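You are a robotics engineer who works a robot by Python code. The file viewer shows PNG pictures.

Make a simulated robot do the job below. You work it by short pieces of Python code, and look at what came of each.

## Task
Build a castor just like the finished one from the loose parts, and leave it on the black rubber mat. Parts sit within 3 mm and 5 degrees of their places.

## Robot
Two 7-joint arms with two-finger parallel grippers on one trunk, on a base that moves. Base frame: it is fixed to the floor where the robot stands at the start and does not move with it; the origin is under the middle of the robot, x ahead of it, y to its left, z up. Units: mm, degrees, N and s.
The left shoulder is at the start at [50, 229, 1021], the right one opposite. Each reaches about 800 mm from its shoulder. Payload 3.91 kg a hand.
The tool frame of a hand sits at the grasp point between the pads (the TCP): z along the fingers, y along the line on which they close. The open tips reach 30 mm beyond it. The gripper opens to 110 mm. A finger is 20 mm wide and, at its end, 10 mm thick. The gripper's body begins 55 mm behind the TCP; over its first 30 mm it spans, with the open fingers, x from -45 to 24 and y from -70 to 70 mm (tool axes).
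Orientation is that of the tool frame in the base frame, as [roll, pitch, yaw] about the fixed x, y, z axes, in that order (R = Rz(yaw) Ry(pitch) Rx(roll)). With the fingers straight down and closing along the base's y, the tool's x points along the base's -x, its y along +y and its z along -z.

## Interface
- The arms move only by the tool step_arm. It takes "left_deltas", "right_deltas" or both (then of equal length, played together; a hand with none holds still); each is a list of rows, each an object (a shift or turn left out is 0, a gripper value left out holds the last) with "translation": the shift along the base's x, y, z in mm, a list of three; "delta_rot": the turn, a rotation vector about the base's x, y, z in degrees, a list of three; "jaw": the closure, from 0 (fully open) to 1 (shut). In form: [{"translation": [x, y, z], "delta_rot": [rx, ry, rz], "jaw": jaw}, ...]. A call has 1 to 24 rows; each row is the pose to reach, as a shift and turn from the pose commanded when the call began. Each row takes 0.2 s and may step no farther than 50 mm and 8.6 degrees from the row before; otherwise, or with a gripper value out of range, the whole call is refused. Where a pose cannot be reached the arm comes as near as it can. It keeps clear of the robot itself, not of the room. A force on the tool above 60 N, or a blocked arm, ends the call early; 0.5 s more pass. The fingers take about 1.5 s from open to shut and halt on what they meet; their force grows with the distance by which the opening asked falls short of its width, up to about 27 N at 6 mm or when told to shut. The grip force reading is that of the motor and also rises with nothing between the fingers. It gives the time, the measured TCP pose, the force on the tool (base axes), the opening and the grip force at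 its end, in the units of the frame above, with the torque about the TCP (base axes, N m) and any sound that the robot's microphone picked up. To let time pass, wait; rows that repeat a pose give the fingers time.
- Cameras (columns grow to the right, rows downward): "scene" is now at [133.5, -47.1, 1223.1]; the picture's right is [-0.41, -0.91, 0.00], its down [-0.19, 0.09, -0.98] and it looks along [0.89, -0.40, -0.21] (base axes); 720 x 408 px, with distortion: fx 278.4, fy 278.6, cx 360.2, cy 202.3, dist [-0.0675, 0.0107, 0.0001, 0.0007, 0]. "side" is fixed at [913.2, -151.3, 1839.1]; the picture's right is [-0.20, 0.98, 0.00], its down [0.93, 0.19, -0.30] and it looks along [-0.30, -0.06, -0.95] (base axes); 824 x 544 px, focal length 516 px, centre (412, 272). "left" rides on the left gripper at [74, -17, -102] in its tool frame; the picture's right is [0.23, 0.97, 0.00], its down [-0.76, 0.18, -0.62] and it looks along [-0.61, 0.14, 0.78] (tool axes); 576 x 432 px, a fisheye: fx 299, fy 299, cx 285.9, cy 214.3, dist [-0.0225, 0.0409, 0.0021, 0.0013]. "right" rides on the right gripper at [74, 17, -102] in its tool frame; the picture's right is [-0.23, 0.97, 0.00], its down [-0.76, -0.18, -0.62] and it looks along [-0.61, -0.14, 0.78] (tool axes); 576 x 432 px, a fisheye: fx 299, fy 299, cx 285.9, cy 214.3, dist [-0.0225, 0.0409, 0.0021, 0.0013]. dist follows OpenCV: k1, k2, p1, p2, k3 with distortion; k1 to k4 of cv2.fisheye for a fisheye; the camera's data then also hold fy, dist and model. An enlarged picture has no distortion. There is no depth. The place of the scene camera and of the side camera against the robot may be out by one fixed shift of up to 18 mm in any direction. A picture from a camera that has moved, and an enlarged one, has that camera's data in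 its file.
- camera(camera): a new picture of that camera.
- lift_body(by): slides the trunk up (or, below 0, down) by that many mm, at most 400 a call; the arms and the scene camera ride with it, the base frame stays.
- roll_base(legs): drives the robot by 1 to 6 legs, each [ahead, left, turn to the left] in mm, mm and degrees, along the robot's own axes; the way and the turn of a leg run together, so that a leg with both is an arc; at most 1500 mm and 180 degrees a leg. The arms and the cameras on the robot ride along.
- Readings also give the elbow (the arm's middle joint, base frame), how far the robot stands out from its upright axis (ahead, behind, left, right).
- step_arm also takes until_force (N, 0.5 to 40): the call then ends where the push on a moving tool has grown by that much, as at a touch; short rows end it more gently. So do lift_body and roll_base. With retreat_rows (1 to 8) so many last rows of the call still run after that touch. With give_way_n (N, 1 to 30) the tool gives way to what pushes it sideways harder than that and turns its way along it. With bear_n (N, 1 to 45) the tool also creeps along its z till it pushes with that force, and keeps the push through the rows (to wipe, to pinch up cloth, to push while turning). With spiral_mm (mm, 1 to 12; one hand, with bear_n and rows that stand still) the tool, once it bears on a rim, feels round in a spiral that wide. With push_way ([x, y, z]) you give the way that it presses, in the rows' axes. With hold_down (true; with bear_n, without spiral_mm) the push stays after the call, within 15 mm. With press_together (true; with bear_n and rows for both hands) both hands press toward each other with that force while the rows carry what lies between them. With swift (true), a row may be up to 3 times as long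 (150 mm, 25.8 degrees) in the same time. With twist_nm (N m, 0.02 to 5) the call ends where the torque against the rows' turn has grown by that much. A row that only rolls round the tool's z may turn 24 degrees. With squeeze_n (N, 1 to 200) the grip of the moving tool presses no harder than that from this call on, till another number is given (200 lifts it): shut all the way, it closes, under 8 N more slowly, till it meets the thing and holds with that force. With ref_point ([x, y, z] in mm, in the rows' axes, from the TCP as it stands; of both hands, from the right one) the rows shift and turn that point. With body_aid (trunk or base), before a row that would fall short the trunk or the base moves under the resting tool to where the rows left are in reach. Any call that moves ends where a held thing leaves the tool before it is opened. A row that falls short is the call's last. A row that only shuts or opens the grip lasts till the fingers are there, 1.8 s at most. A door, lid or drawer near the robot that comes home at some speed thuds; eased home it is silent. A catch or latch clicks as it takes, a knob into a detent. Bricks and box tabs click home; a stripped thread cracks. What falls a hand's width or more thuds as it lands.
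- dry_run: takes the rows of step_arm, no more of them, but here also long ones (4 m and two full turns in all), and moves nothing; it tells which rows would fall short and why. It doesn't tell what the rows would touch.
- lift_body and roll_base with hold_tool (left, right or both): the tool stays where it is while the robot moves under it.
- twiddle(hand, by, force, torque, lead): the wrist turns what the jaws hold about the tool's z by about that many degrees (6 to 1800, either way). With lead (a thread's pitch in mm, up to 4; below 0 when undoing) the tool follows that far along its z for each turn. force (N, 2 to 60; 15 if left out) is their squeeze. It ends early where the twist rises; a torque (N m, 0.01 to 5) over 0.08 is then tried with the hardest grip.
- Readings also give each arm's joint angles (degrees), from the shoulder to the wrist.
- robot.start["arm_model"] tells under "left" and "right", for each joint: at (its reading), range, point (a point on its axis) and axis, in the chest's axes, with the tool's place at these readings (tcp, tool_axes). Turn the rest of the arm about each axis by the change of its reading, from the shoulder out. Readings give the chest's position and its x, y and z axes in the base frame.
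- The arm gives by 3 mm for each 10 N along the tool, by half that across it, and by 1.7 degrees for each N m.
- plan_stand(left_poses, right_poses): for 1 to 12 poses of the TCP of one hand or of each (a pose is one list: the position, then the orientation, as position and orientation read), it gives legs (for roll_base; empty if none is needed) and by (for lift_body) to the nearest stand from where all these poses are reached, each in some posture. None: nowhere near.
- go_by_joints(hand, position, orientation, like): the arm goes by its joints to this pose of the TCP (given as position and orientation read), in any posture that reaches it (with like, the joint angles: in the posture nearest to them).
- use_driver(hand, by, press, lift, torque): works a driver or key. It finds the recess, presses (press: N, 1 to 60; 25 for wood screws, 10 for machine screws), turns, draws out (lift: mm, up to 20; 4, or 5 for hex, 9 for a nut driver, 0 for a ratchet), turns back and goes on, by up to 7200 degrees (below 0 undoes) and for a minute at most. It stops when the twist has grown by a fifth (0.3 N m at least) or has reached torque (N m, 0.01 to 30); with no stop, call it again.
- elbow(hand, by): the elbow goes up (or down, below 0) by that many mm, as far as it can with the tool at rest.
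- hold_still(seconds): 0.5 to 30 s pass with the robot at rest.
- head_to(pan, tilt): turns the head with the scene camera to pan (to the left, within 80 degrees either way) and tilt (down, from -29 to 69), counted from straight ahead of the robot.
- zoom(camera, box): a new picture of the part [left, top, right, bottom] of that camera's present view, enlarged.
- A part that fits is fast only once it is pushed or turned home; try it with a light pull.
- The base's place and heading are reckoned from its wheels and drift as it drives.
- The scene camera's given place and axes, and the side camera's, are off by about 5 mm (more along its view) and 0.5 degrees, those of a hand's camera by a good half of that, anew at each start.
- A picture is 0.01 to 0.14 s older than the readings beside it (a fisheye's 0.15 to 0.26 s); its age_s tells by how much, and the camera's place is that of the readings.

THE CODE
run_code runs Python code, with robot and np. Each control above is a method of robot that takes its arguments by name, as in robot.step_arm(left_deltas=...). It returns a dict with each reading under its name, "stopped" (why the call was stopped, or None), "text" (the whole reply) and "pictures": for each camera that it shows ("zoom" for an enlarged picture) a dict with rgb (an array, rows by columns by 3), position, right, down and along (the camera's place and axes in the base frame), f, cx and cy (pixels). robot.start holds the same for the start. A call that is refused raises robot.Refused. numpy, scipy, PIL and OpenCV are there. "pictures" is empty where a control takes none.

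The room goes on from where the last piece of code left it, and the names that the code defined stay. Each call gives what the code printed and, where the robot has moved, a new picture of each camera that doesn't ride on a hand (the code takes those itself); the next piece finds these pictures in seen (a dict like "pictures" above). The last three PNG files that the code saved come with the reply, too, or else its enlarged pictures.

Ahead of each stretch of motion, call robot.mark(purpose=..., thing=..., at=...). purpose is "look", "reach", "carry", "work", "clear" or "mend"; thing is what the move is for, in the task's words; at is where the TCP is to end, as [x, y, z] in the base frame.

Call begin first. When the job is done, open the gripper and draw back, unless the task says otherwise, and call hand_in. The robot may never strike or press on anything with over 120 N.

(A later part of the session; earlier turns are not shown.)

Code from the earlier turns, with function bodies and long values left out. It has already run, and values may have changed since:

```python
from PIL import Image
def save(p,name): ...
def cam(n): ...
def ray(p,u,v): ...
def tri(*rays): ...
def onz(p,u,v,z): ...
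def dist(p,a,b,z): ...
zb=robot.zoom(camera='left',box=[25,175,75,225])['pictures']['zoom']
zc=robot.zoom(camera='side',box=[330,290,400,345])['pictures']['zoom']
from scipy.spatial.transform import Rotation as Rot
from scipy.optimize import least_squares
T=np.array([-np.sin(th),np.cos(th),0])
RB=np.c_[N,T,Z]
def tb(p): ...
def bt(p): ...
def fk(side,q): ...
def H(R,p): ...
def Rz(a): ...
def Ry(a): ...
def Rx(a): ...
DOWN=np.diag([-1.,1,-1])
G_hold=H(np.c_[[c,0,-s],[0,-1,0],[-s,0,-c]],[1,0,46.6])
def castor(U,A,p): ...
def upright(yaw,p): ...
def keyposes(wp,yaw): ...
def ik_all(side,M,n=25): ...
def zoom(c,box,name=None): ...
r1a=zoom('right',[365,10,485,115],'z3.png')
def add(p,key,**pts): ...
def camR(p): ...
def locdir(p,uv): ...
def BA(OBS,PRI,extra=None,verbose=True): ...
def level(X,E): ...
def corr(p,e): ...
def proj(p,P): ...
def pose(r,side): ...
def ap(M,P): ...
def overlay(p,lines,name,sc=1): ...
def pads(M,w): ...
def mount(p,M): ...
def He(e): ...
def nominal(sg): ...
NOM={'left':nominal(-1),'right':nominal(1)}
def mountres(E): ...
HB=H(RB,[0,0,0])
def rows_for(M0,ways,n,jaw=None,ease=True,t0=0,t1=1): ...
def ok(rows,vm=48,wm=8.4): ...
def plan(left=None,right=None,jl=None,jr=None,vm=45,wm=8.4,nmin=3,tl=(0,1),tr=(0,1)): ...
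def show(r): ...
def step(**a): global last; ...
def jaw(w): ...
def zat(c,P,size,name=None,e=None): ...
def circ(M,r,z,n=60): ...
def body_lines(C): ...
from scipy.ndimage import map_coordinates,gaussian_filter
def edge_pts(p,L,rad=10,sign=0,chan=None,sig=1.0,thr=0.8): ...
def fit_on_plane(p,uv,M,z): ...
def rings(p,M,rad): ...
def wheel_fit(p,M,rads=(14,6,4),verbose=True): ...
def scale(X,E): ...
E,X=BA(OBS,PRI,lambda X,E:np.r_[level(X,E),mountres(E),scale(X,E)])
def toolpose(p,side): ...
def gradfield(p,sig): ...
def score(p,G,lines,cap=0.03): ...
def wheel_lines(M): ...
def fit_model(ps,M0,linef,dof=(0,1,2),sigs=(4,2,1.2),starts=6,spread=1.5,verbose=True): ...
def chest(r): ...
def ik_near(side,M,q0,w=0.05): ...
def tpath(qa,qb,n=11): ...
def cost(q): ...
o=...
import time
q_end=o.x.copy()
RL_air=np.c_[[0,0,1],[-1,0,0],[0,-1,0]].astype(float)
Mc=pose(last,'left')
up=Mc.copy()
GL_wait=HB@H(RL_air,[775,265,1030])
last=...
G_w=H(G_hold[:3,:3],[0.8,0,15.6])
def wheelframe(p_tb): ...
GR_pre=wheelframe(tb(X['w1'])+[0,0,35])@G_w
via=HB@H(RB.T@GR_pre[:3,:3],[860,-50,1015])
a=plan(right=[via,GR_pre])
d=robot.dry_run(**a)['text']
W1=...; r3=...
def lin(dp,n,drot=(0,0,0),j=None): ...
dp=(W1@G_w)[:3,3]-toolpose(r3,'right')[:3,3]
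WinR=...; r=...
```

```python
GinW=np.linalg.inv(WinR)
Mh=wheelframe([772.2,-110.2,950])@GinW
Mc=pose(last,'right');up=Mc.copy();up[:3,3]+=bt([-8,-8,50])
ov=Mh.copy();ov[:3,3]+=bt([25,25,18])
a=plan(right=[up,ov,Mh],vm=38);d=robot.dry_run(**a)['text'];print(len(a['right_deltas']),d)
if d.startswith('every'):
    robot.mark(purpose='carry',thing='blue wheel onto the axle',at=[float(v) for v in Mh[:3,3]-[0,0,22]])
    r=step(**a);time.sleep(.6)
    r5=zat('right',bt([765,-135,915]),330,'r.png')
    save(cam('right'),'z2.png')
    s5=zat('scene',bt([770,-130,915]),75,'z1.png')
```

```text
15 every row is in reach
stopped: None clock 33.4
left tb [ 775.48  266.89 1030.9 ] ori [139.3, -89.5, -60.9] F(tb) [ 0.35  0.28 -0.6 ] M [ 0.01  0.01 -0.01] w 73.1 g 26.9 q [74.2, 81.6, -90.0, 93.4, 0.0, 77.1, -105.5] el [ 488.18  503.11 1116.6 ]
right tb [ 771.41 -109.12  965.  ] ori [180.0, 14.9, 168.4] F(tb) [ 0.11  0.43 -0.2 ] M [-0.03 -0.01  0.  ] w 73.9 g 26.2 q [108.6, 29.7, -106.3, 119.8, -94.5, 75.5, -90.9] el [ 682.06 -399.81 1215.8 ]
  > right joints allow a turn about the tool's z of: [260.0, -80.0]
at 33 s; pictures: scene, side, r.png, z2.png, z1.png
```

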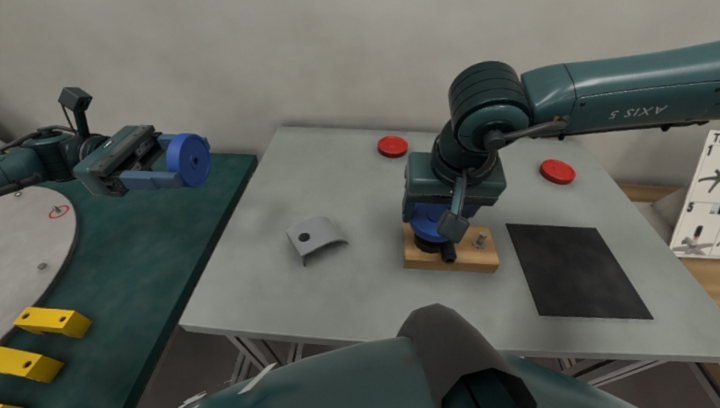

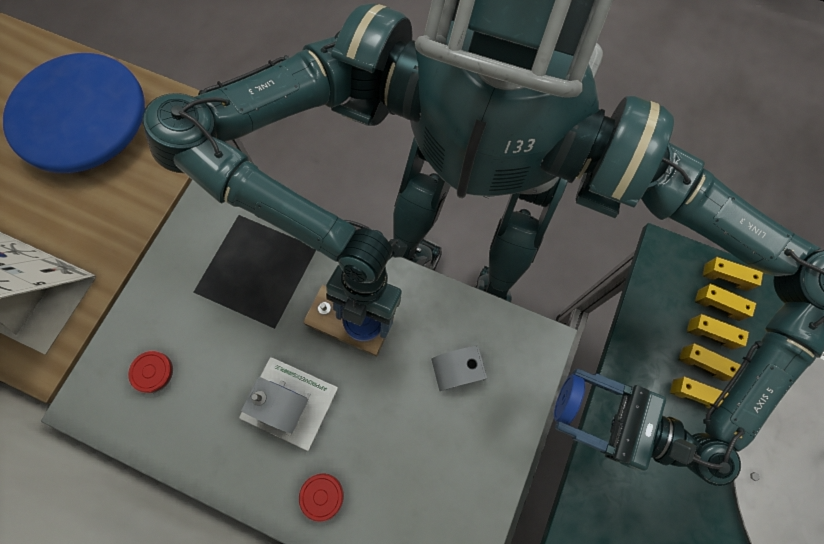

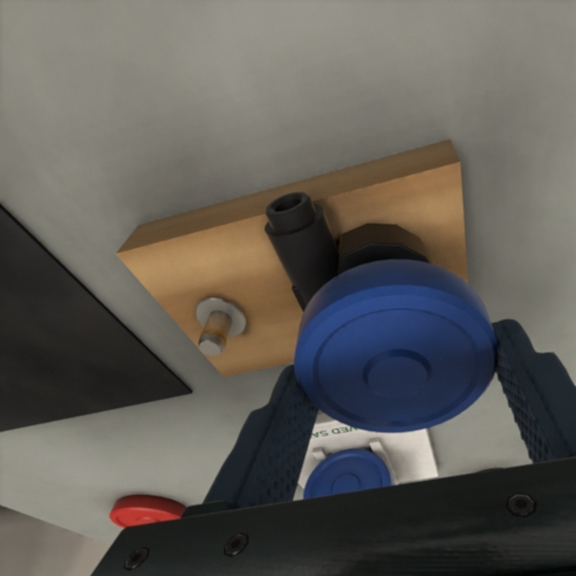

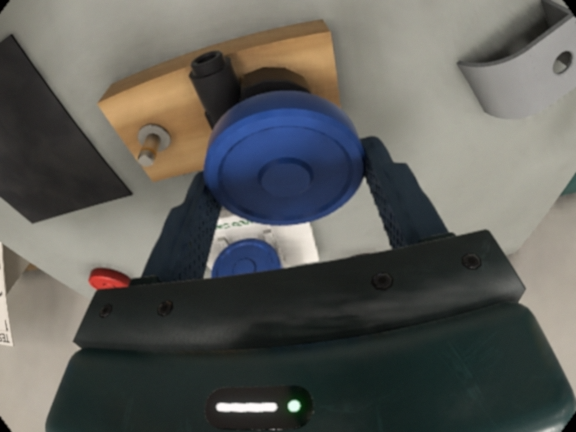

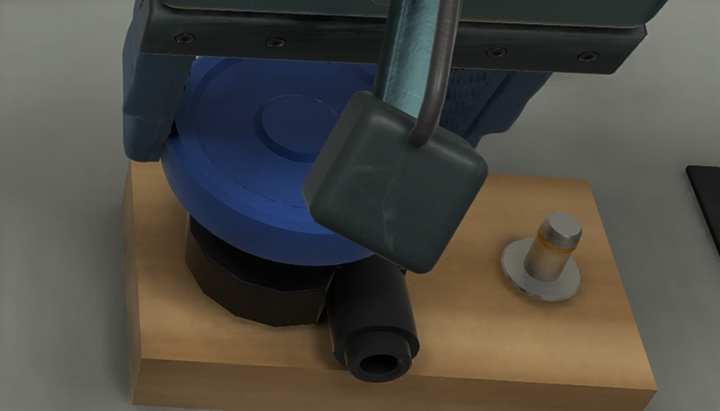

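```python
def resect(p,e0,pts,sg=(3,0.3)):
    q=corr(p,e0)
    def f(e):
        c=corr(q,e);return np.r_[np.concatenate([np.cross(X[n]-c['position'],ray(c,*uv)[1]) for n,uv in pts.items()])/.3,e[:3]/sg[0],e[3:]/sg[1]]
    o=least_squares(f,np.zeros(6));print('   resect',o.x,'rms',0.3*np.sqrt(3*np.mean(o.fun[:-6]**2)));return corr(q,o.x)
c5=resect(r5,E['right'],dict(b1=(117,253.5),b2=(461,161.5),b4=(224,377),b1b=(138,225),b2b=(450,139),stem=(210,348.5),mouth=(287,203.5)))
Wh=fit_model([c5],wheelframe([772.2,-110.2,950]),wheel_lines,dof=(0,1,2,3,4));print('hand: wheel',tb(Wh[:3,3]),'axis',tb(Wh[:3,2]),'axle',tb(X['axle']))
d5=zoom('side',[310,285,400,350])
Wd=fit_model([corr(d5,E['side'])],Wh,wheel_lines,dof=(0,1));print('side: wheel',tb(Wd[:3,3]))
overlay(corr(d5,E['side']),wheel_lines(Wd)+[[X['stem']]],'z1.png')
```

```text
resect [ 4.17 -0.06  1.82 -0.1  -0.14  0.13] rms 0.2556918809467164
    [(np.float64(-341.9), array([-0.4 , -3.16, -0.17, -0.36,  0.24])), (np.float64(-341.9), array([-0.4 , -3.16, -0.17, -0.34,  0.24])), (np.float64(-341.9), array([-0.41, -3.16, -0.18, -0.35,  0.25]))]
hand: wheel [ 772.6  -107.04  949.83] axis [-0.   -0.01  1.  ] axle [ 772.35 -110.22  920.7 ]
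    [(np.float64(-222.2), array([2.28, 1.18])), (np.float64(-186.4), array([ 0.54, -0.34])), (np.float64(-186.4), array([ 0.54, -0.33]))]
side: wheel [ 770.32 -108.23  949.81]
at 33 s; pictures: z1.png
```

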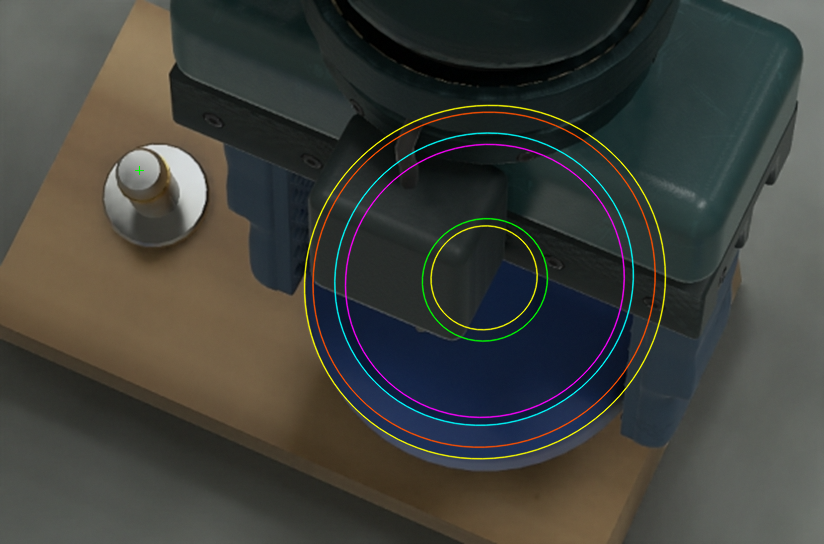

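```python
z_hover=last['right_position'][2]
rows=[{'translation':[float(v) for v in bt(p)]} for p in [(1.0,-2.2,-2),(1.3,-2.8,-5),(1.3,-2.8,-9),(1.3,-2.8,-12),(1.3,-2.8,-14),(1.3,-2.8,-16),(1.3,-2.8,-18),(1.3,-2.8,-20),(1.3,-2.8,-22),(1.3,-2.8,-24),(1.3,-2.8,-26),(1.3,-2.8,-28)]]
r=step(right_deltas=rows,until_force=6);print('down by',z_hover-r['right_position'][2]);time.sleep(.4)
s6=zat('scene',bt([770,-130,915]),75,'z1.png')
```

```text
stopped: stopped in row 12 (right hand): the force on the tool changed by as much as was asked; the commanded pose now lies on the row's line, as far along as the tool got clock 36.3
left tb [ 775.27  266.94 1030.8 ] ori [138.1, -89.6, -59.8] F(tb) [-0.2  -0.04 -0.8 ] M [ 0.01 -0.03  0.04] w 73.1 g 27.1 q [74.1, 81.6, -90.0, 93.3, 0.0, 77.1, -105.6] el [ 488.18  503.11 1116.6 ]
right tb [ 772.62 -112.85  943.  ] ori [-179.8, 14.8, 168.2] F(tb) [ 0.38 -0.84  2.7 ] M [-0.12  0.09 -0.01] w 73.9 g 27.4 q [107.1, 29.4, -109.1, 119.6, -97.5, 73.4, -90.1] el [ 683.58 -399.28 1207.5 ]
  > right joints allow a turn about the tool's z of: [260.0, -80.0]
  > heard: snap
  > stopped in row 12 (right hand): the force on the tool changed by as much as was asked; the commanded pose now lies on the row's line, as far along as the tool got
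down by 22.0
at 36 s; pictures: scene, side, z1.png
```

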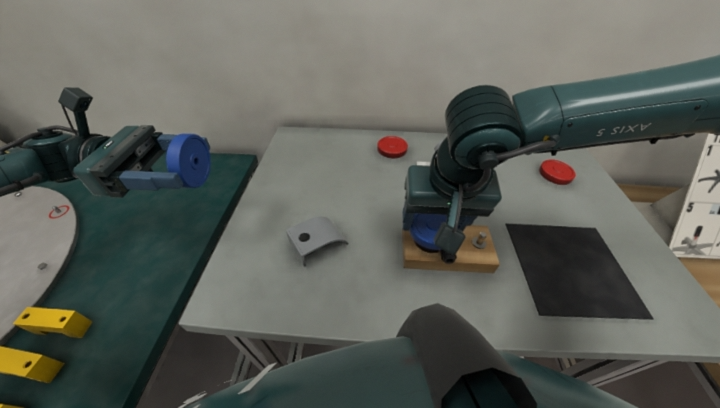

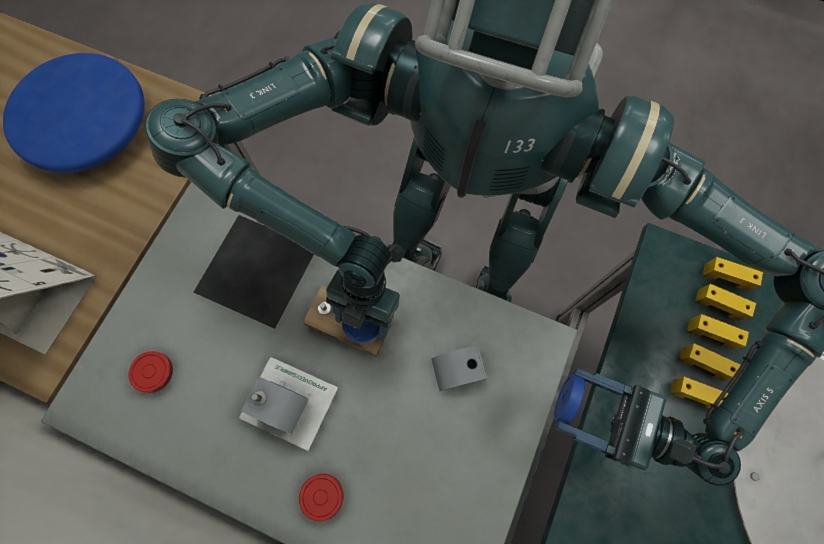

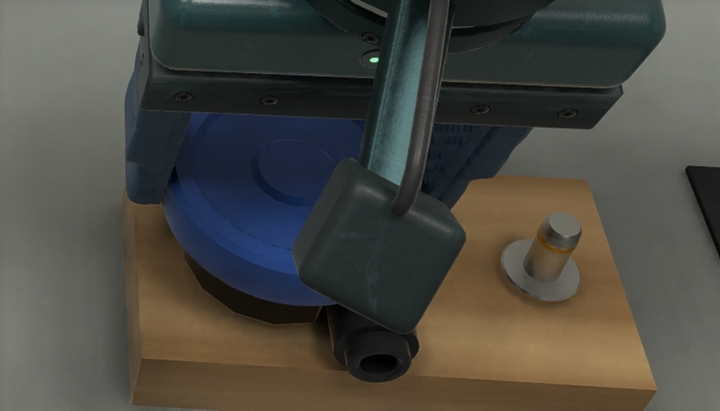

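```python
r6=zat('right',bt([755,-118,912]),260)
c6=corr(r6,E['right']);T6=toolpose(r6,'right')
W6=fit_model([c6],T6@WinR,wheel_lines,dof=(0,1,2,3,4));print(np.linalg.inv(W6)@T6)
SOCK=H(np.c_[[0,1,0],[0,0,1],[1,0,0]].astype(float),[0,25,0])
C6=W6@H(np.eye(3),[0,0,-30.5])
overlay(c6,[circ(C6@SOCK,12,40.5),circ(C6@SOCK,8.75,46),circ(C6@SOCK,5,46)]+wheel_lines(W6),'r.png',2)
o_,d_=ray(corr(s6,E['scene']),296,169);print('hub by scene',tb(o_+d_*(772.35-tb(o_)[0])/tb(d_)[0]))
o_,d_=ray(corr(s6,E['scene']),378,361);print('mouth by scene',tb(o_+d_*(726.04-tb(o_)[0])/tb(d_)[0]))
```

```text
[(np.float64(-341.0), array([-0.09,  0.04, -0.12,  0.05, -0.05])), (np.float64(-341.0), array([-0.08,  0.03, -0.12,  0.06, -0.06])), (np.float64(-341.0), array([-0.08,  0.03, -0.11,  0.05, -0.05]))]
[[ 0.97  0.01 -0.26  0.4 ]
 [ 0.01 -1.    0.   -0.37]
 [-0.26 -0.   -0.97 14.44]
 [ 0.    0.    0.    1.  ]]
hub by scene [ 772.35 -111.33  926.47]
mouth by scene [ 726.04 -134.11  898.42]
at 36 s; pictures: r.png
```

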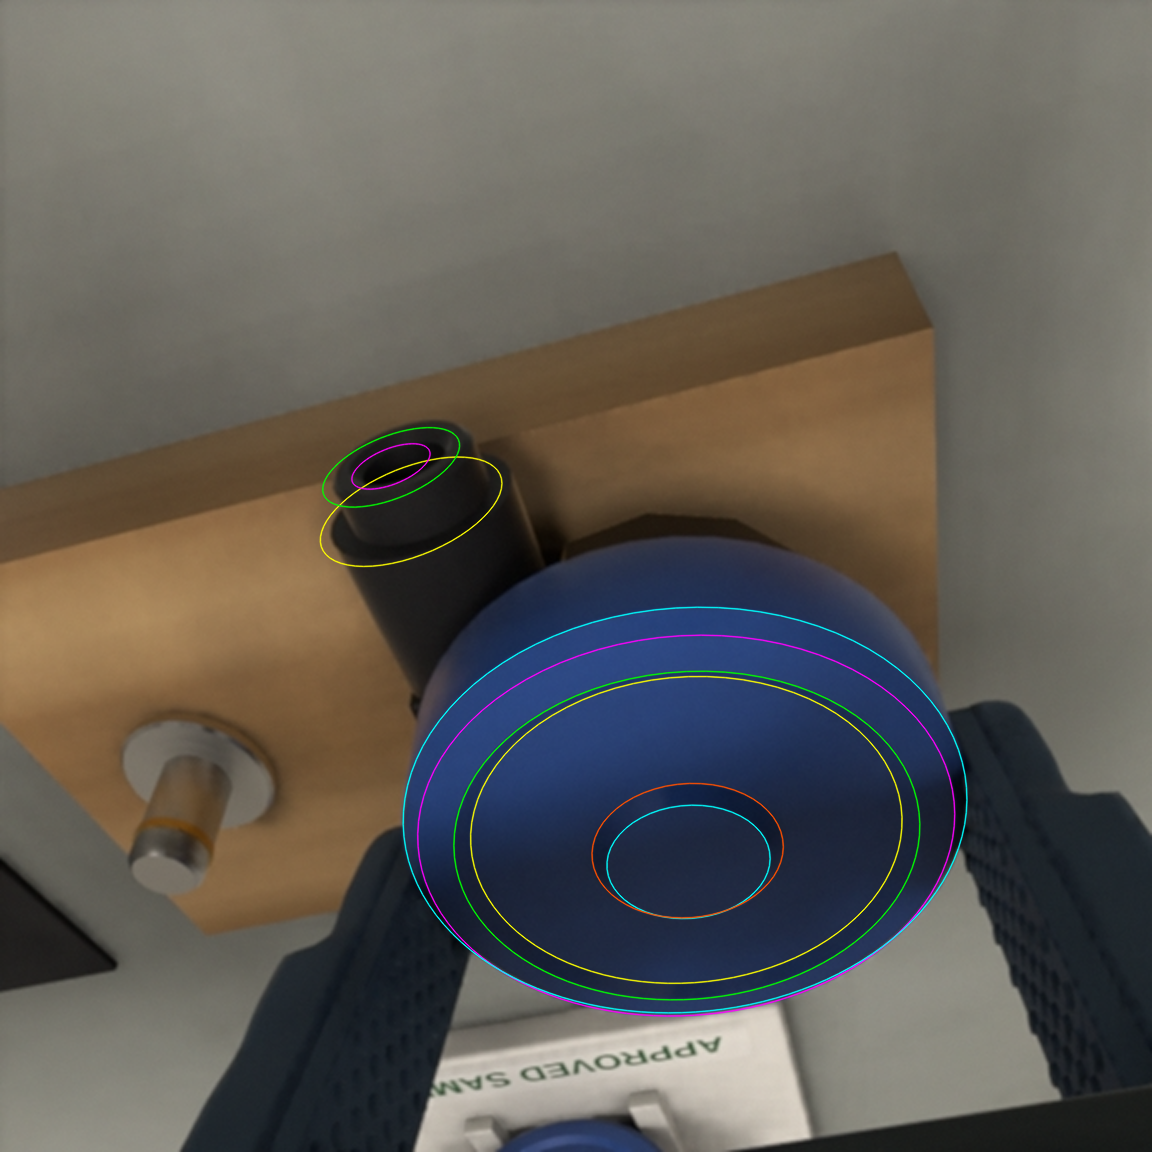

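```python
robot.mark(purpose='work',thing='press the blue wheel home on the axle',at=[float(v) for v in np.array(last['right_position'])-[0,0,1]])
r=step(right_deltas=[{'translation':[0,0,-z]} for z in (1,2,3,4,5,6)],until_force=13)
robot.mark(purpose='carry',thing='castor body with its first wheel',at=[float(v) for v in bt([760,-95,1020])])
r=step(right_deltas=[{'translation':[0,0,z]} for z in (2,5,10,17,26,36,44,48)]);time.sleep(.5)
s7=zat('scene',bt([770,-125,925]),100,'z1.png')
r7=zoom('right',[130,0,400,260],'r.png')
```

```text
stopped: None clock 37.7
left tb [ 774.73  266.11 1031.7 ] ori [142.9, -89.6, -64.5] F(tb) [-0.03  0.61 -1.2 ] M [ 0.01 -0.02 -0.01] w 73.1 g 26.8 q [74.1, 81.6, -90.1, 93.3, 0.0, 77.1, -105.6] el [ 488.18  503.11 1116.6 ]
right tb [ 771.27 -111.3   943.1 ] ori [-179.5, 15.0, 168.4] F(tb) [ 0.09 -0.9  13.7 ] M [-0.36  0.17 -0.02] w 73.9 g 26.5 q [107.0, 29.1, -109.2, 119.6, -97.7, 73.6, -89.8] el [ 683.63 -395.69 1208.7 ]
  > right joints allow a turn about the tool's z of: [270.0, -80.0]
stopped: None clock 39.6
left tb [ 774.29  266.73 1031.2 ] ori [138.1, -89.6, -59.8] F(tb) [-0.59  0.38  0.1 ] M [-0.01 -0.   -0.03] w 73.1 g 26.8 q [74.2, 81.6, -90.0, 93.3, 0.0, 77.1, -105.6] el [ 488.18  503.11 1116.6 ]
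right tb [ 774.23 -111.79  985.2 ] ori [179.9, 14.9, 168.2] F(tb) [ 0.16 -0.27 -1.5 ] M [-0.02  0.03 -0.01] w 73.9 g 27.1 q [110.8, 30.5, -105.0, 119.3, -91.4, 76.8, -92.8] el [ 675.45 -404.29 1227.1 ]
  > right joints allow a turn about the tool's z of: [260.0, -80.0]
at 40 s; pictures: scene, side, z1.png, r.png
```

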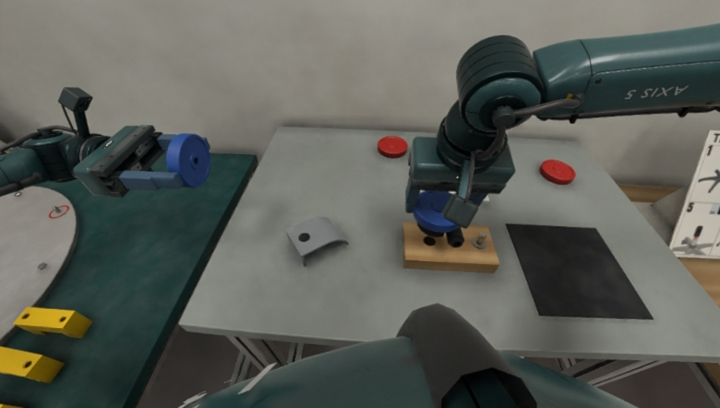

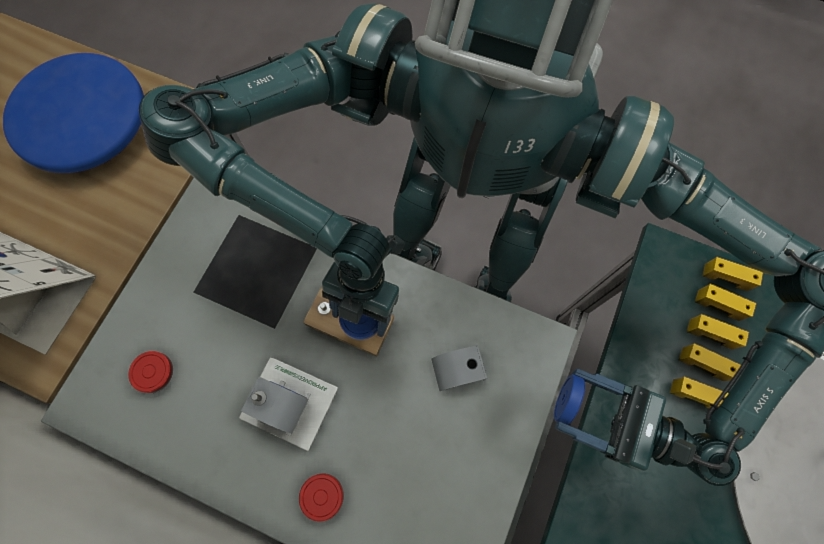

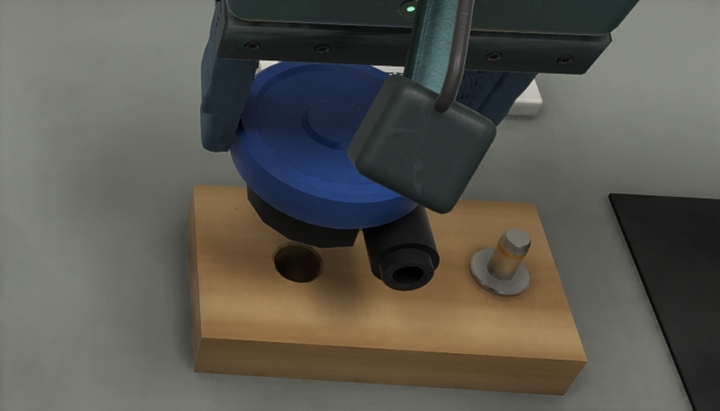

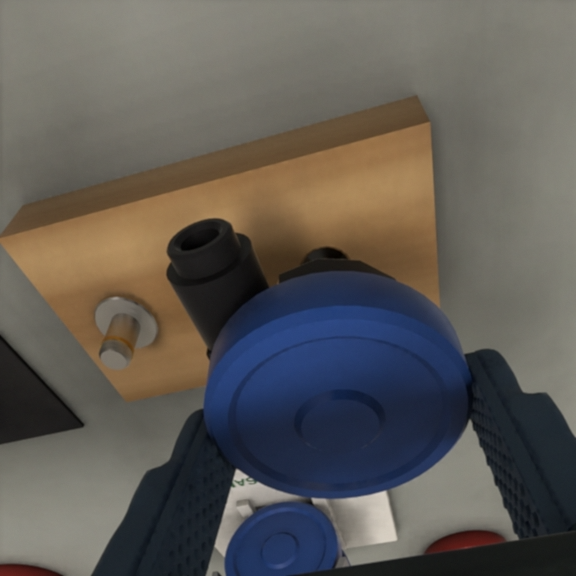

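```python
c7=corr(r7,E['right']);T7=toolpose(r7,'right')
W7=fit_model([c7],T7@WinR,wheel_lines,dof=(0,1,2,3,4),starts=2);WinR=np.linalg.inv(T7)@W7;print(np.linalg.inv(WinR))
CinR=WinR@H(np.eye(3),[0,0,-30.5])
Cair=HB@upright(90,[770,-50,1030])
MR=Cair@np.linalg.inv(CinR)
ML=HB@H(RL_air,[770,36,1030])
a=plan(left=[ML],right=[MR],tl=(0.3,1));d=robot.dry_run(**a)['text'];print(len(a['right_deltas']),d)
if d.startswith('every'):
    robot.mark(purpose='carry',thing='second blue wheel to the free axle pin',at=[float(v) for v in ML[:3,3]-38*T])
    r=step(**a);time.sleep(.6)
    s8=zat('scene',bt([770,-30,1030]),120,'z1.png')
    d8=zat('side',bt([770,-30,1030]),90,'z2.png')
    r8=zoom('right',[130,0,400,260]);l8=zoom('left',[150,20,420,280])
    Image.fromarray(np.hstack([l8['rgb'],r8['rgb']])).save('z3.png')
```

```text
[(np.float64(-338.3), array([-0.15,  0.04, -0.04,  0.02, -0.75])), (np.float64(-338.3), array([-0.16,  0.04, -0.06,  0.02, -0.73]))]
[[ 0.96  0.01 -0.27  0.64]
 [ 0.01 -1.    0.   -0.38]
 [-0.27 -0.   -0.96 14.36]
 [ 0.    0.    0.    1.  ]]
23 every row is in reach
stopped: None clock 44.7
left tb [ 770.2    35.84 1031.1 ] ori [178.4, -89.9, -100.5] F(tb) [ 0.04 -0.2  -0.6 ] M [ 0.    0.03 -0.01] w 73.1 g 27.2 q [73.1, 60.8, -89.1, 114.3, -0.5, 35.8, -105.7] el [ 586.09  457.62 1083.6 ]
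right tb [ 767.01  -94.32 1029.1 ] ori [179.3, -74.8, 78.7] F(tb) [-0.5   0.41 -0.6 ] M [0.01 0.01 0.  ] w 73.9 g 26.6 q [77.9, 59.0, -85.6, 116.3, -31.3, 35.4, -72.5] el [ 586.89 -515.94 1094.5 ]
  > left joints allow a turn about the tool's z of: [120.0, -320.0]
  > right joints allow a turn about the tool's z of: [300.0, -120.0]
at 45 s; pictures: scene, side, z1.png, z2.png, z3.png
```

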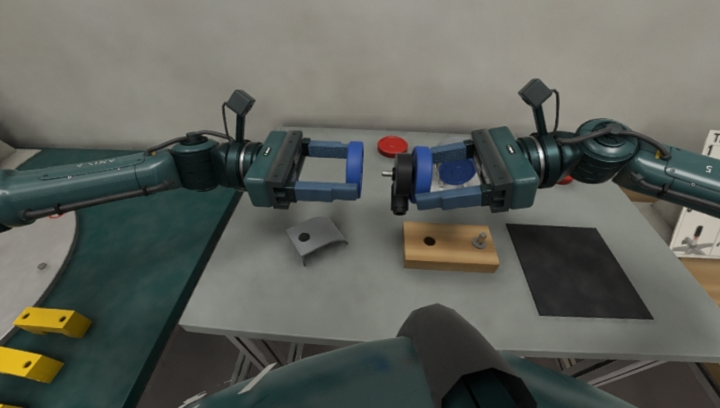

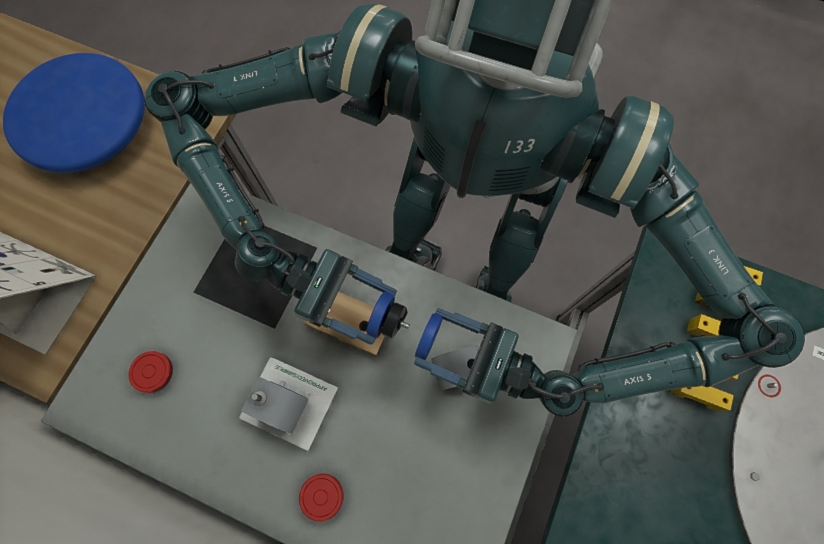

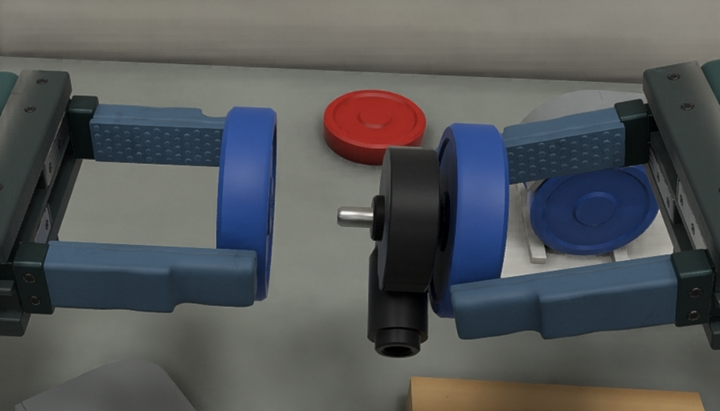

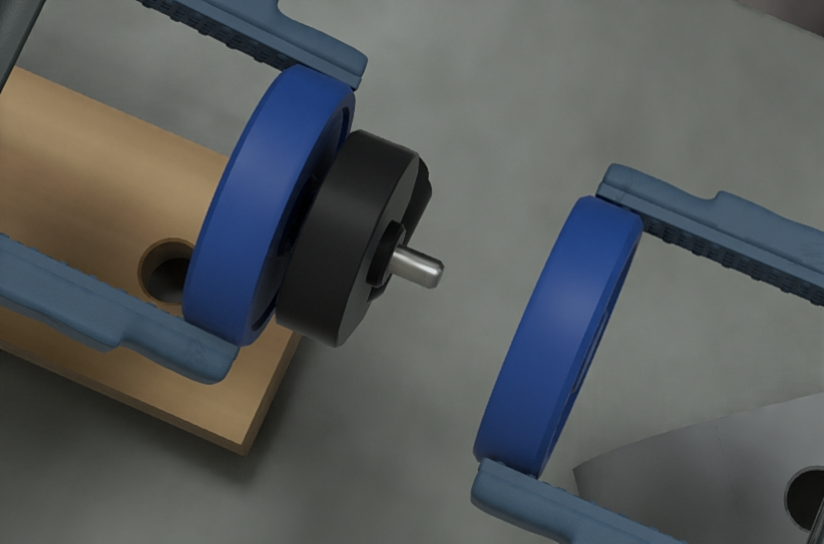

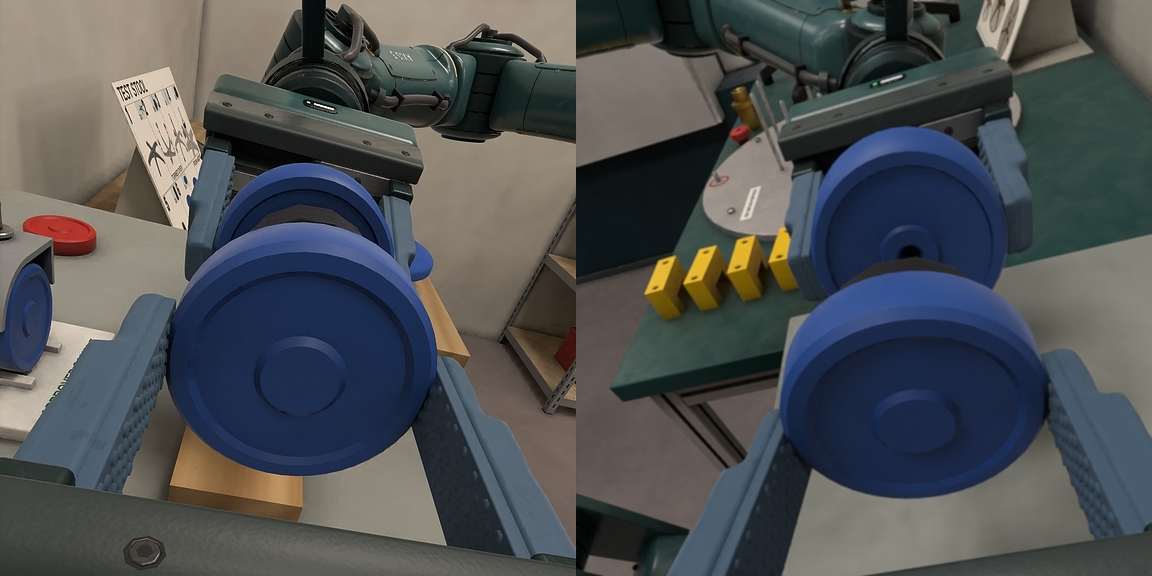

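```python
time.sleep(1.5)
s9=zat('scene',bt([755,-50,1015]),80,'z1.png')
time.sleep(.7)
s9b=zat('scene',bt([755,-50,1015]),80)
print(np.abs(gaussian_filter(s9['rgb'].astype(float),(2,2,0))-gaussian_filter(s9b['rgb'].astype(float),(2,2,0))).max())
def bright(p,name,g=.5): Image.fromarray((255*(np.asarray(p['rgb'])/255)**g).astype(np.uint8)).save(name)
bright(s9b,'z1.png')
Cb=HB@castor([-1,0,0],[0,0,1],tb(X['axle'])-[0,0,24.3])
cz=corr(zc,E['side'])
def inframe(p,uv,M,z):
    Mi=np.linalg.inv(M);o,d=ray(p,*uv);o=ap(Mi,o);d=Mi[:3,:3]@d;return o+d*(z-o[2])/d[2]
c0=inframe(cz,(397,317),Cb,24.3)
PROF=np.array([inframe(cz,uv,Cb,9)[:2]-c0[:2] for uv in [(274,177),(231,260),(254,378),(281,432),(333,472),(400,485),(467,471),(520,432),(547,375),(550,310),(525,250),(477,206),(416,189),(375,216)]])
print(np.c_[PROF,np.linalg.norm(PROF,axis=1)])
bright(r1a,'z2.png');bright(zb,'z3.png')
```

```text
1.2447760532323855
[[ 17.34  34.71  38.8 ]
 [ -0.05  35.26  35.26]
 [-18.34  21.85  28.53]
 [-25.43  13.02  28.57]
 [-28.34   1.15  28.36]
 [-25.66 -11.09  27.95]
 [-18.47 -21.23  28.14]
 [ -8.08 -27.12  28.3 ]
 [  3.51 -27.28  27.5 ]
 [ 14.79 -22.76  27.14]
 [ 23.24 -13.84  27.05]
 [ 27.29  -2.2   27.38]
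 [ 25.74   9.54  27.45]
 [ 18.06  14.35  23.07]]
at 45 s; pictures: z1.png, z2.png, z3.png
```

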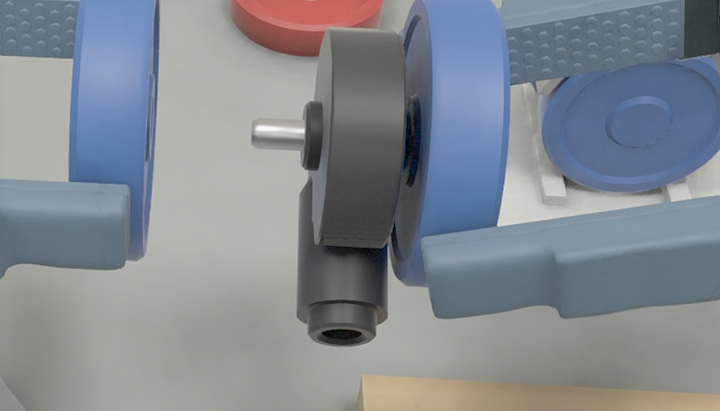

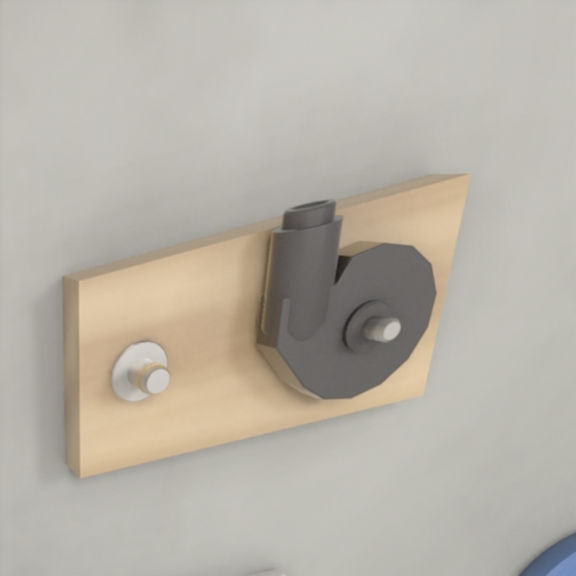

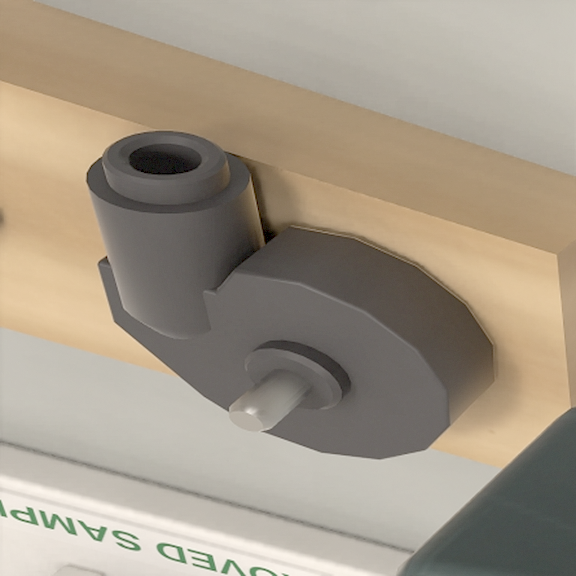

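```python
cs=corr(s9b,E['scene']);cd=corr(d8,E['side'])
tip,e=tri(ray(cs,252,134),ray(cd,440,275));print('pin tip',tb(tip),e)
Cn=pose(last,'right')@CinR;print('by arm',tb(ap(Cn,[0,0,-24.3])),tb(Cn[:3,2]))
Cn[:3,3]+=tip-ap(Cn,[0,0,-24.3])
m=inframe(cs,(342,334),Cn,0);print('mouth plane',m)
o_,d_=ray(cs,342,334)
f=lambda a:np.cross(ap(Cn@H(Rz(a[0]),[0,0,0]),[46,25,0])-o_,d_)
o=least_squares(f,[115]);print('angle',o.x,o.fun)
Cbody=Cn@H(Rz(o.x[0]),[0,0,0])
PR=PROF+[0.5,0]
def body_lines(C,side=-1):
    return [ap(C,np.c_[PR,np.full(len(PR),9*side)]),circ(C,3,24.3*side),circ(C@SOCK,12,40.5),circ(C@SOCK,8.75,46),circ(C,8.7,12*side),ap(C,np.c_[PR,np.full(len(PR),-9*side)])]
overlay(cs,body_lines(Cbody),'z1.png');overlay(cd,body_lines(Cbody),'z2.png')
MB=HB@H(Rz(90)@DOWN,[935,55,877.7+15.9+6])
v=HB@H(Rx(-25)@Rz(90)@DOWN,[920,60,960])
a=plan(left=[v,MB]);print(len(a['left_deltas']),robot.dry_run(**a)['text'])
for ang in (100,115,130):
    print(ang,robot.dry_run(left_deltas=[{'delta_rot':[float(x) for x in -T*ang*k/3]} for k in (1,2,3)])['text'])
```

```text
pin tip [ 766.78  -22.92 1027.42] [0.28042170973039726, 0.2804217097304507]
by arm [ 766.64  -25.15 1028.87] [-0.   -1.   -0.01]
mouth plane [-27.41  43.28   0.  ]
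angle [114.9] [-1.78 -0.83 -1.29]
18 every row is in reach
100 every row is in reach
115 every row is in reach
130 left hand would fall short: row 3 (row 3: joint 7 at its end (1 is at the shoulder); short by 0.0 mm and 6.0 degrees; another posture of the arm reaches the last pose; with body_aid the robot looks for a place from which the rows are in reach)
at 45 s; pictures: scene, side, z1.png, z2.png
```

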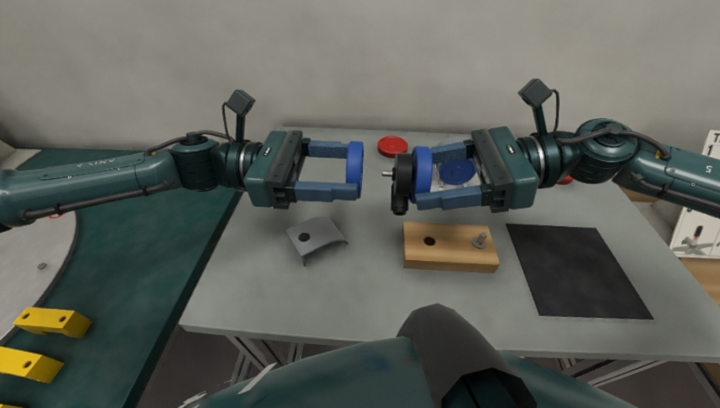

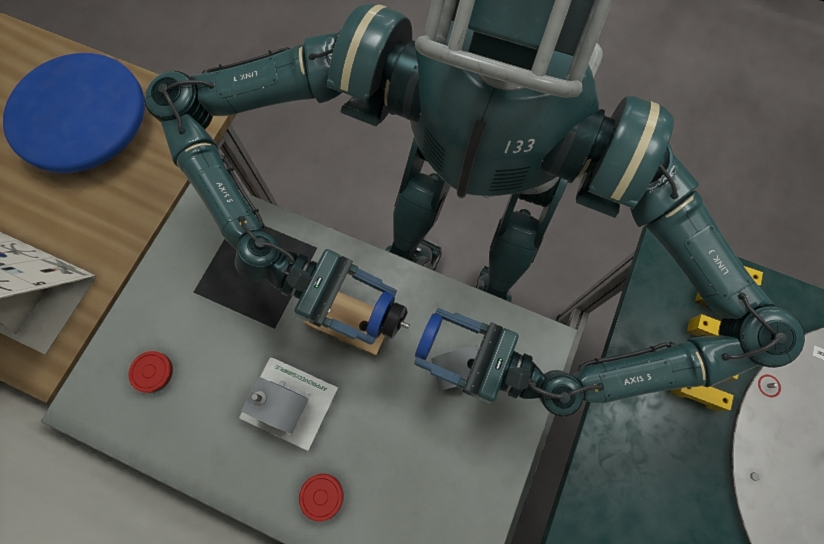

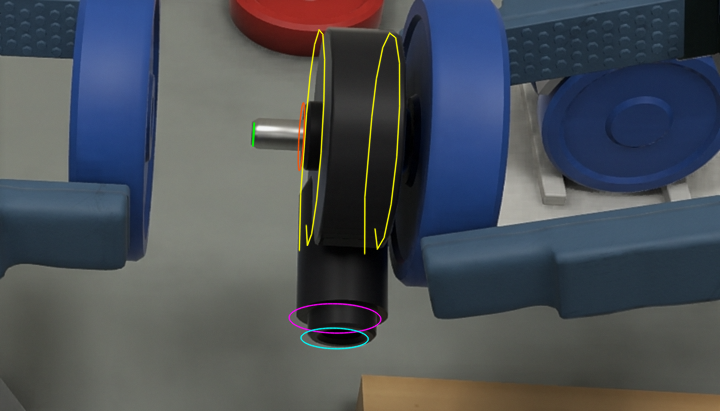

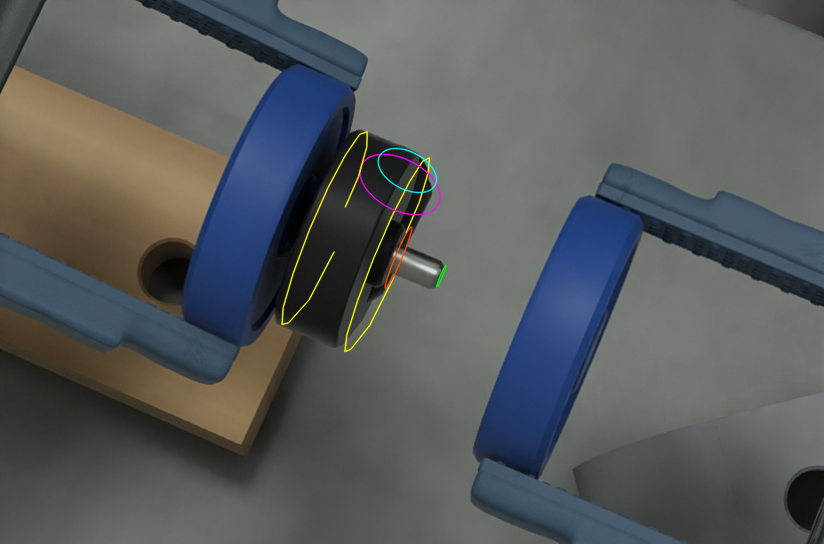

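```python
robot.mark(purpose='mend',thing='second blue wheel, set aside until hood and stem are on',at=[float(v) for v in MB[:3,3]-[0,0,6]])
r=step(**a)
if not r['stopped']:
    r=step(left_deltas=[{'translation':[0,0,-z]} for z in (3,5,7,9,11)],until_force=2.5)
```

```text
stopped: None clock 48.7
left tb [934.59  55.23 898.5 ] ori [179.8, 0.1, -102.0] F(tb) [ 1.19  0.15 -1.1 ] M [-0.03 -0.03 -0.03] w 73.1 g 27.3 q [104.0, 11.1, -126.1, 65.2, -61.5, 67.5, -45.5] el [ 719.72  240.3  1194.9 ]
right tb [ 767.13  -94.39 1029.  ] ori [179.1, -74.8, 78.9] F(tb) [ 0.14 -0.17  0.  ] M [ 0.01 -0.01  0.01] w 73.9 g 26.7 q [77.8, 59.0, -85.6, 116.2, -31.3, 35.4, -72.6] el [ 586.78 -514.94 1095.2 ]
  > left joints allow a turn about the tool's z of: [130.0, -220.0]
stopped: stopped in row 5 (left hand): the force on the tool changed by as much as was asked; the commanded pose now lies on the row's line, as far along as the tool got clock 50.2
left tb [936.45  55.12 893.5 ] ori [-179.9, -0.1, -102.0] F(tb) [-0.25 -0.26  0.3 ] M [-0.02 -0.06 -0.02] w 73.1 g 27.4 q [103.4, 11.1, -126.1, 65.0, -61.9, 66.9, -45.4] el [ 725.6   240.54 1192.5 ]
right tb [ 767.09  -94.2  1028.8 ] ori [179.2, -74.7, 78.8] F(tb) [-0.12  0.08 -0.2 ] M [-0.03 -0.01  0.02] w 73.9 g 27.1 q [77.8, 59.0, -85.6, 116.2, -31.3, 35.4, -72.6] el [ 586.78 -514.94 1095.2 ]
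  > left joints allow a turn about the tool's z of: [130.0, -220.0]
  > stopped in row 5 (left hand): the force on the tool changed by as much as was asked; the commanded pose now lies on the row's line, as far along as the tool got
at 50 s; pictures: scene, side
```

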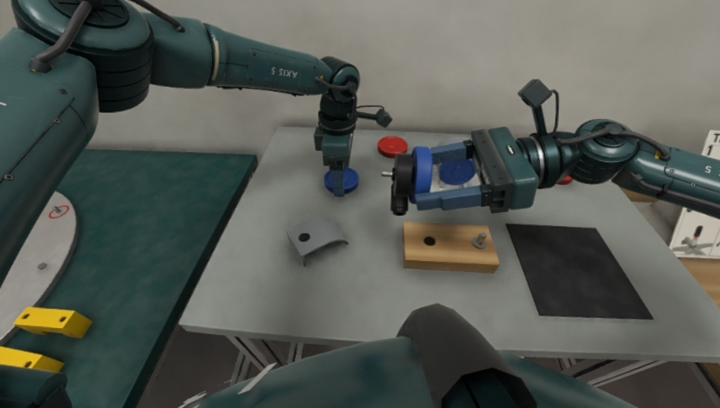

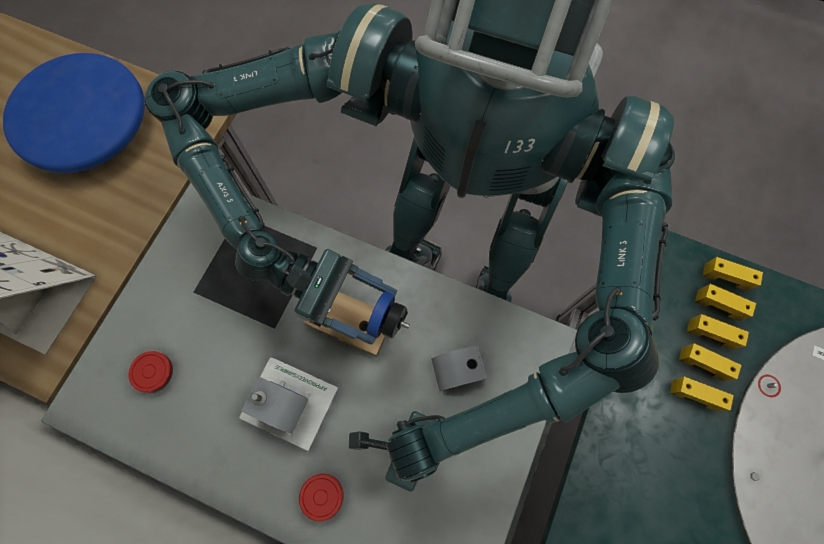

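```python
from scipy.spatial import cKDTree
def boxpts(x,y,z,d=6):
    g=np.stack(np.meshgrid(*[np.linspace(a,b,max(2,int(abs(b-a)/d)+1)) for a,b in(x,y,z)],indexing='ij'),-1)
    m=np.ones(g.shape[:3],bool);m[1:-1,1:-1,1:-1]=False;return g[m]
def handpts(side,w,fingers=True):
    P=[boxpts((-45,24),(-78,78),(-100,-55),8),boxpts((-48,48),(-48,48),(-240,-100),10),ap(NOM[side],boxpts((-18,18),(-18,18),(-36,2)))]
    if fingers:
        for s in(1,-1): P+=[boxpts((-10,10),(s*w/2,s*(w/2+10)),(5,30),4),boxpts((-10,10),(s*w/2,s*(w/2+16)),(-55,5),5)]
    return np.vstack(P)
CAST=boxpts((-38,47),(-38,38),(-26,31),5)
FIX=ap(HB,np.vstack([boxpts((731,812),(-220,-69),(858,885)),boxpts((760,784),(-207,-183),(885,910)),boxpts((890,1022),(-250,-108),(858,870)),boxpts((928,995),(-228,-138),(870,952)),boxpts((950,972),(-220,-198),(952,980))]))
HOODP=ap(HB@H(Rz(127),[773,79,860]),boxpts((-44,44),(-31,31),(0,33)))
def rowM(M0,row): return H(Rot.from_rotvec(row.get('delta_rot',[0,0,0]),degrees=True).as_matrix()@M0[:3,:3],M0[:3,3]+np.array(row.get('translation',[0,0,0])))
def clearance(a,PL,PR_,others):
    t=cKDTree(others);n=len(next(iter(a.values())));out=[]
    for i in range(n):
        Ml=pose(last,'left');Mr=pose(last,'right')
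        if 'left_deltas' in a: Ml=rowM(Ml,a['left_deltas'][i])
        if 'right_deltas' in a: Mr=rowM(Mr,a['right_deltas'][i])
        A_=ap(Ml,PL);B_=ap(Mr,PR_)
        out.append([cKDTree(A_).query(B_)[0].min(),t.query(A_)[0].min(),t.query(B_)[0].min(),A_[:,2].min()-860,B_[:,2].min()-860])
    print('hand-hand, L-things, R-things, L-table, R-table');print(np.round(np.array(out).T).astype(int))
Cbody=Cbody@H(Rz(1),[0,0,1.5])
G_body=H(np.eye(3),[-3,4.2,-21])
Mpre=Cbody@G_body@H(np.eye(3),[0,0,-42])
Mc=pose(last,'left');up=Mc.copy();up[:3,3]+=bt([0,4,40])
mid=H(Rot.from_rotvec(.55*Rot.from_matrix(Mpre[:3,:3]@Mc[:3,:3].T).as_rotvec()).as_matrix()@Mc[:3,:3],bt([845,105,1010]))
a=plan(left=[up,mid,Mpre],jl=jaw(88));print(len(a['left_deltas']),robot.dry_run(**a)['text'])
clearance(a,handpts('left',88),np.vstack([handpts('right',74),ap(np.linalg.inv(pose(last,'right'))@Cbody,CAST)]),np.vstack([FIX,HOODP]))
```

```text
Traceback (most recent call last):
  File "code38", line 29, in <module>
    a=plan(left=[up,mid,Mpre],jl=jaw(88));print(len(a['left_deltas']),robot.dry_run(**a)['text'])
  File "code19", line 51, in plan
    raise ValueError('too long')
ValueError: too long
at 50 s; pictures: none, as the robot has not moved
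```

```python
robot.mark(purpose='clear',thing='second blue wheel',at=[float(v) for v in up[:3,3]])
r=step(left_deltas=[{'jaw':jaw(90)}]+[{'translation':[0,0,z]} for z in (6,20,36)])
a=plan(left=[mid,Mpre],wm=8.55);print(len(a['left_deltas']),robot.dry_run(**a)['text'])
clearance(a,handpts('left',90),np.vstack([handpts('right',74),ap(np.linalg.inv(pose(last,'right'))@Cbody,CAST)]),np.vstack([FIX,HOODP]))
```

```text
stopped: None clock 51.6
left tb [935.28  54.87 929.4 ] ori [-179.8, -0.1, -102.0] F(tb) [ 0.34 -0.13  0.1 ] M [-0.01  0.02  0.01] w 90.0 g 0.0 q [106.9, 12.0, -124.4, 66.1, -60.9, 70.3, -45.4] el [ 718.63  240.58 1210.9 ]
right tb [ 766.99  -94.22 1028.9 ] ori [179.0, -74.7, 78.9] F(tb) [-0.39 -0.08  0.1 ] M [-0.06 -0.   -0.01] w 73.9 g 26.3 q [77.8, 59.0, -85.6, 116.2, -31.3, 35.4, -72.6] el [ 586.78 -514.94 1095.2 ]
  > left joints allow a turn about the tool's z of: [130.0, -220.0]
21 every row is in reach
hand-hand, L-things, R-things, L-table, R-table
[[ 74  78  84  79  70  66  74  89 103 111 100  91  80  68  57  47  39  31
   23  16   8]
 [ 53  50  48  49  52  55  58  61  62  63  62  62  61  62  65  62  59  57
   55  53  52]
 [ 88  88  88  88  88  88  88  88  88  88  88  88  88  88  88  88  88  88
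   88  88  88]
 [ 43  47  51  55  60  64  69  74  79  83  86  89  93  95  98  95  92  90
   88  86  85]
 [112 112 112 112 112 112 112 112 112 112 112 112 112 112 112 112 112 112
  112 112 112]]
at 52 s; pictures: scene, side
```

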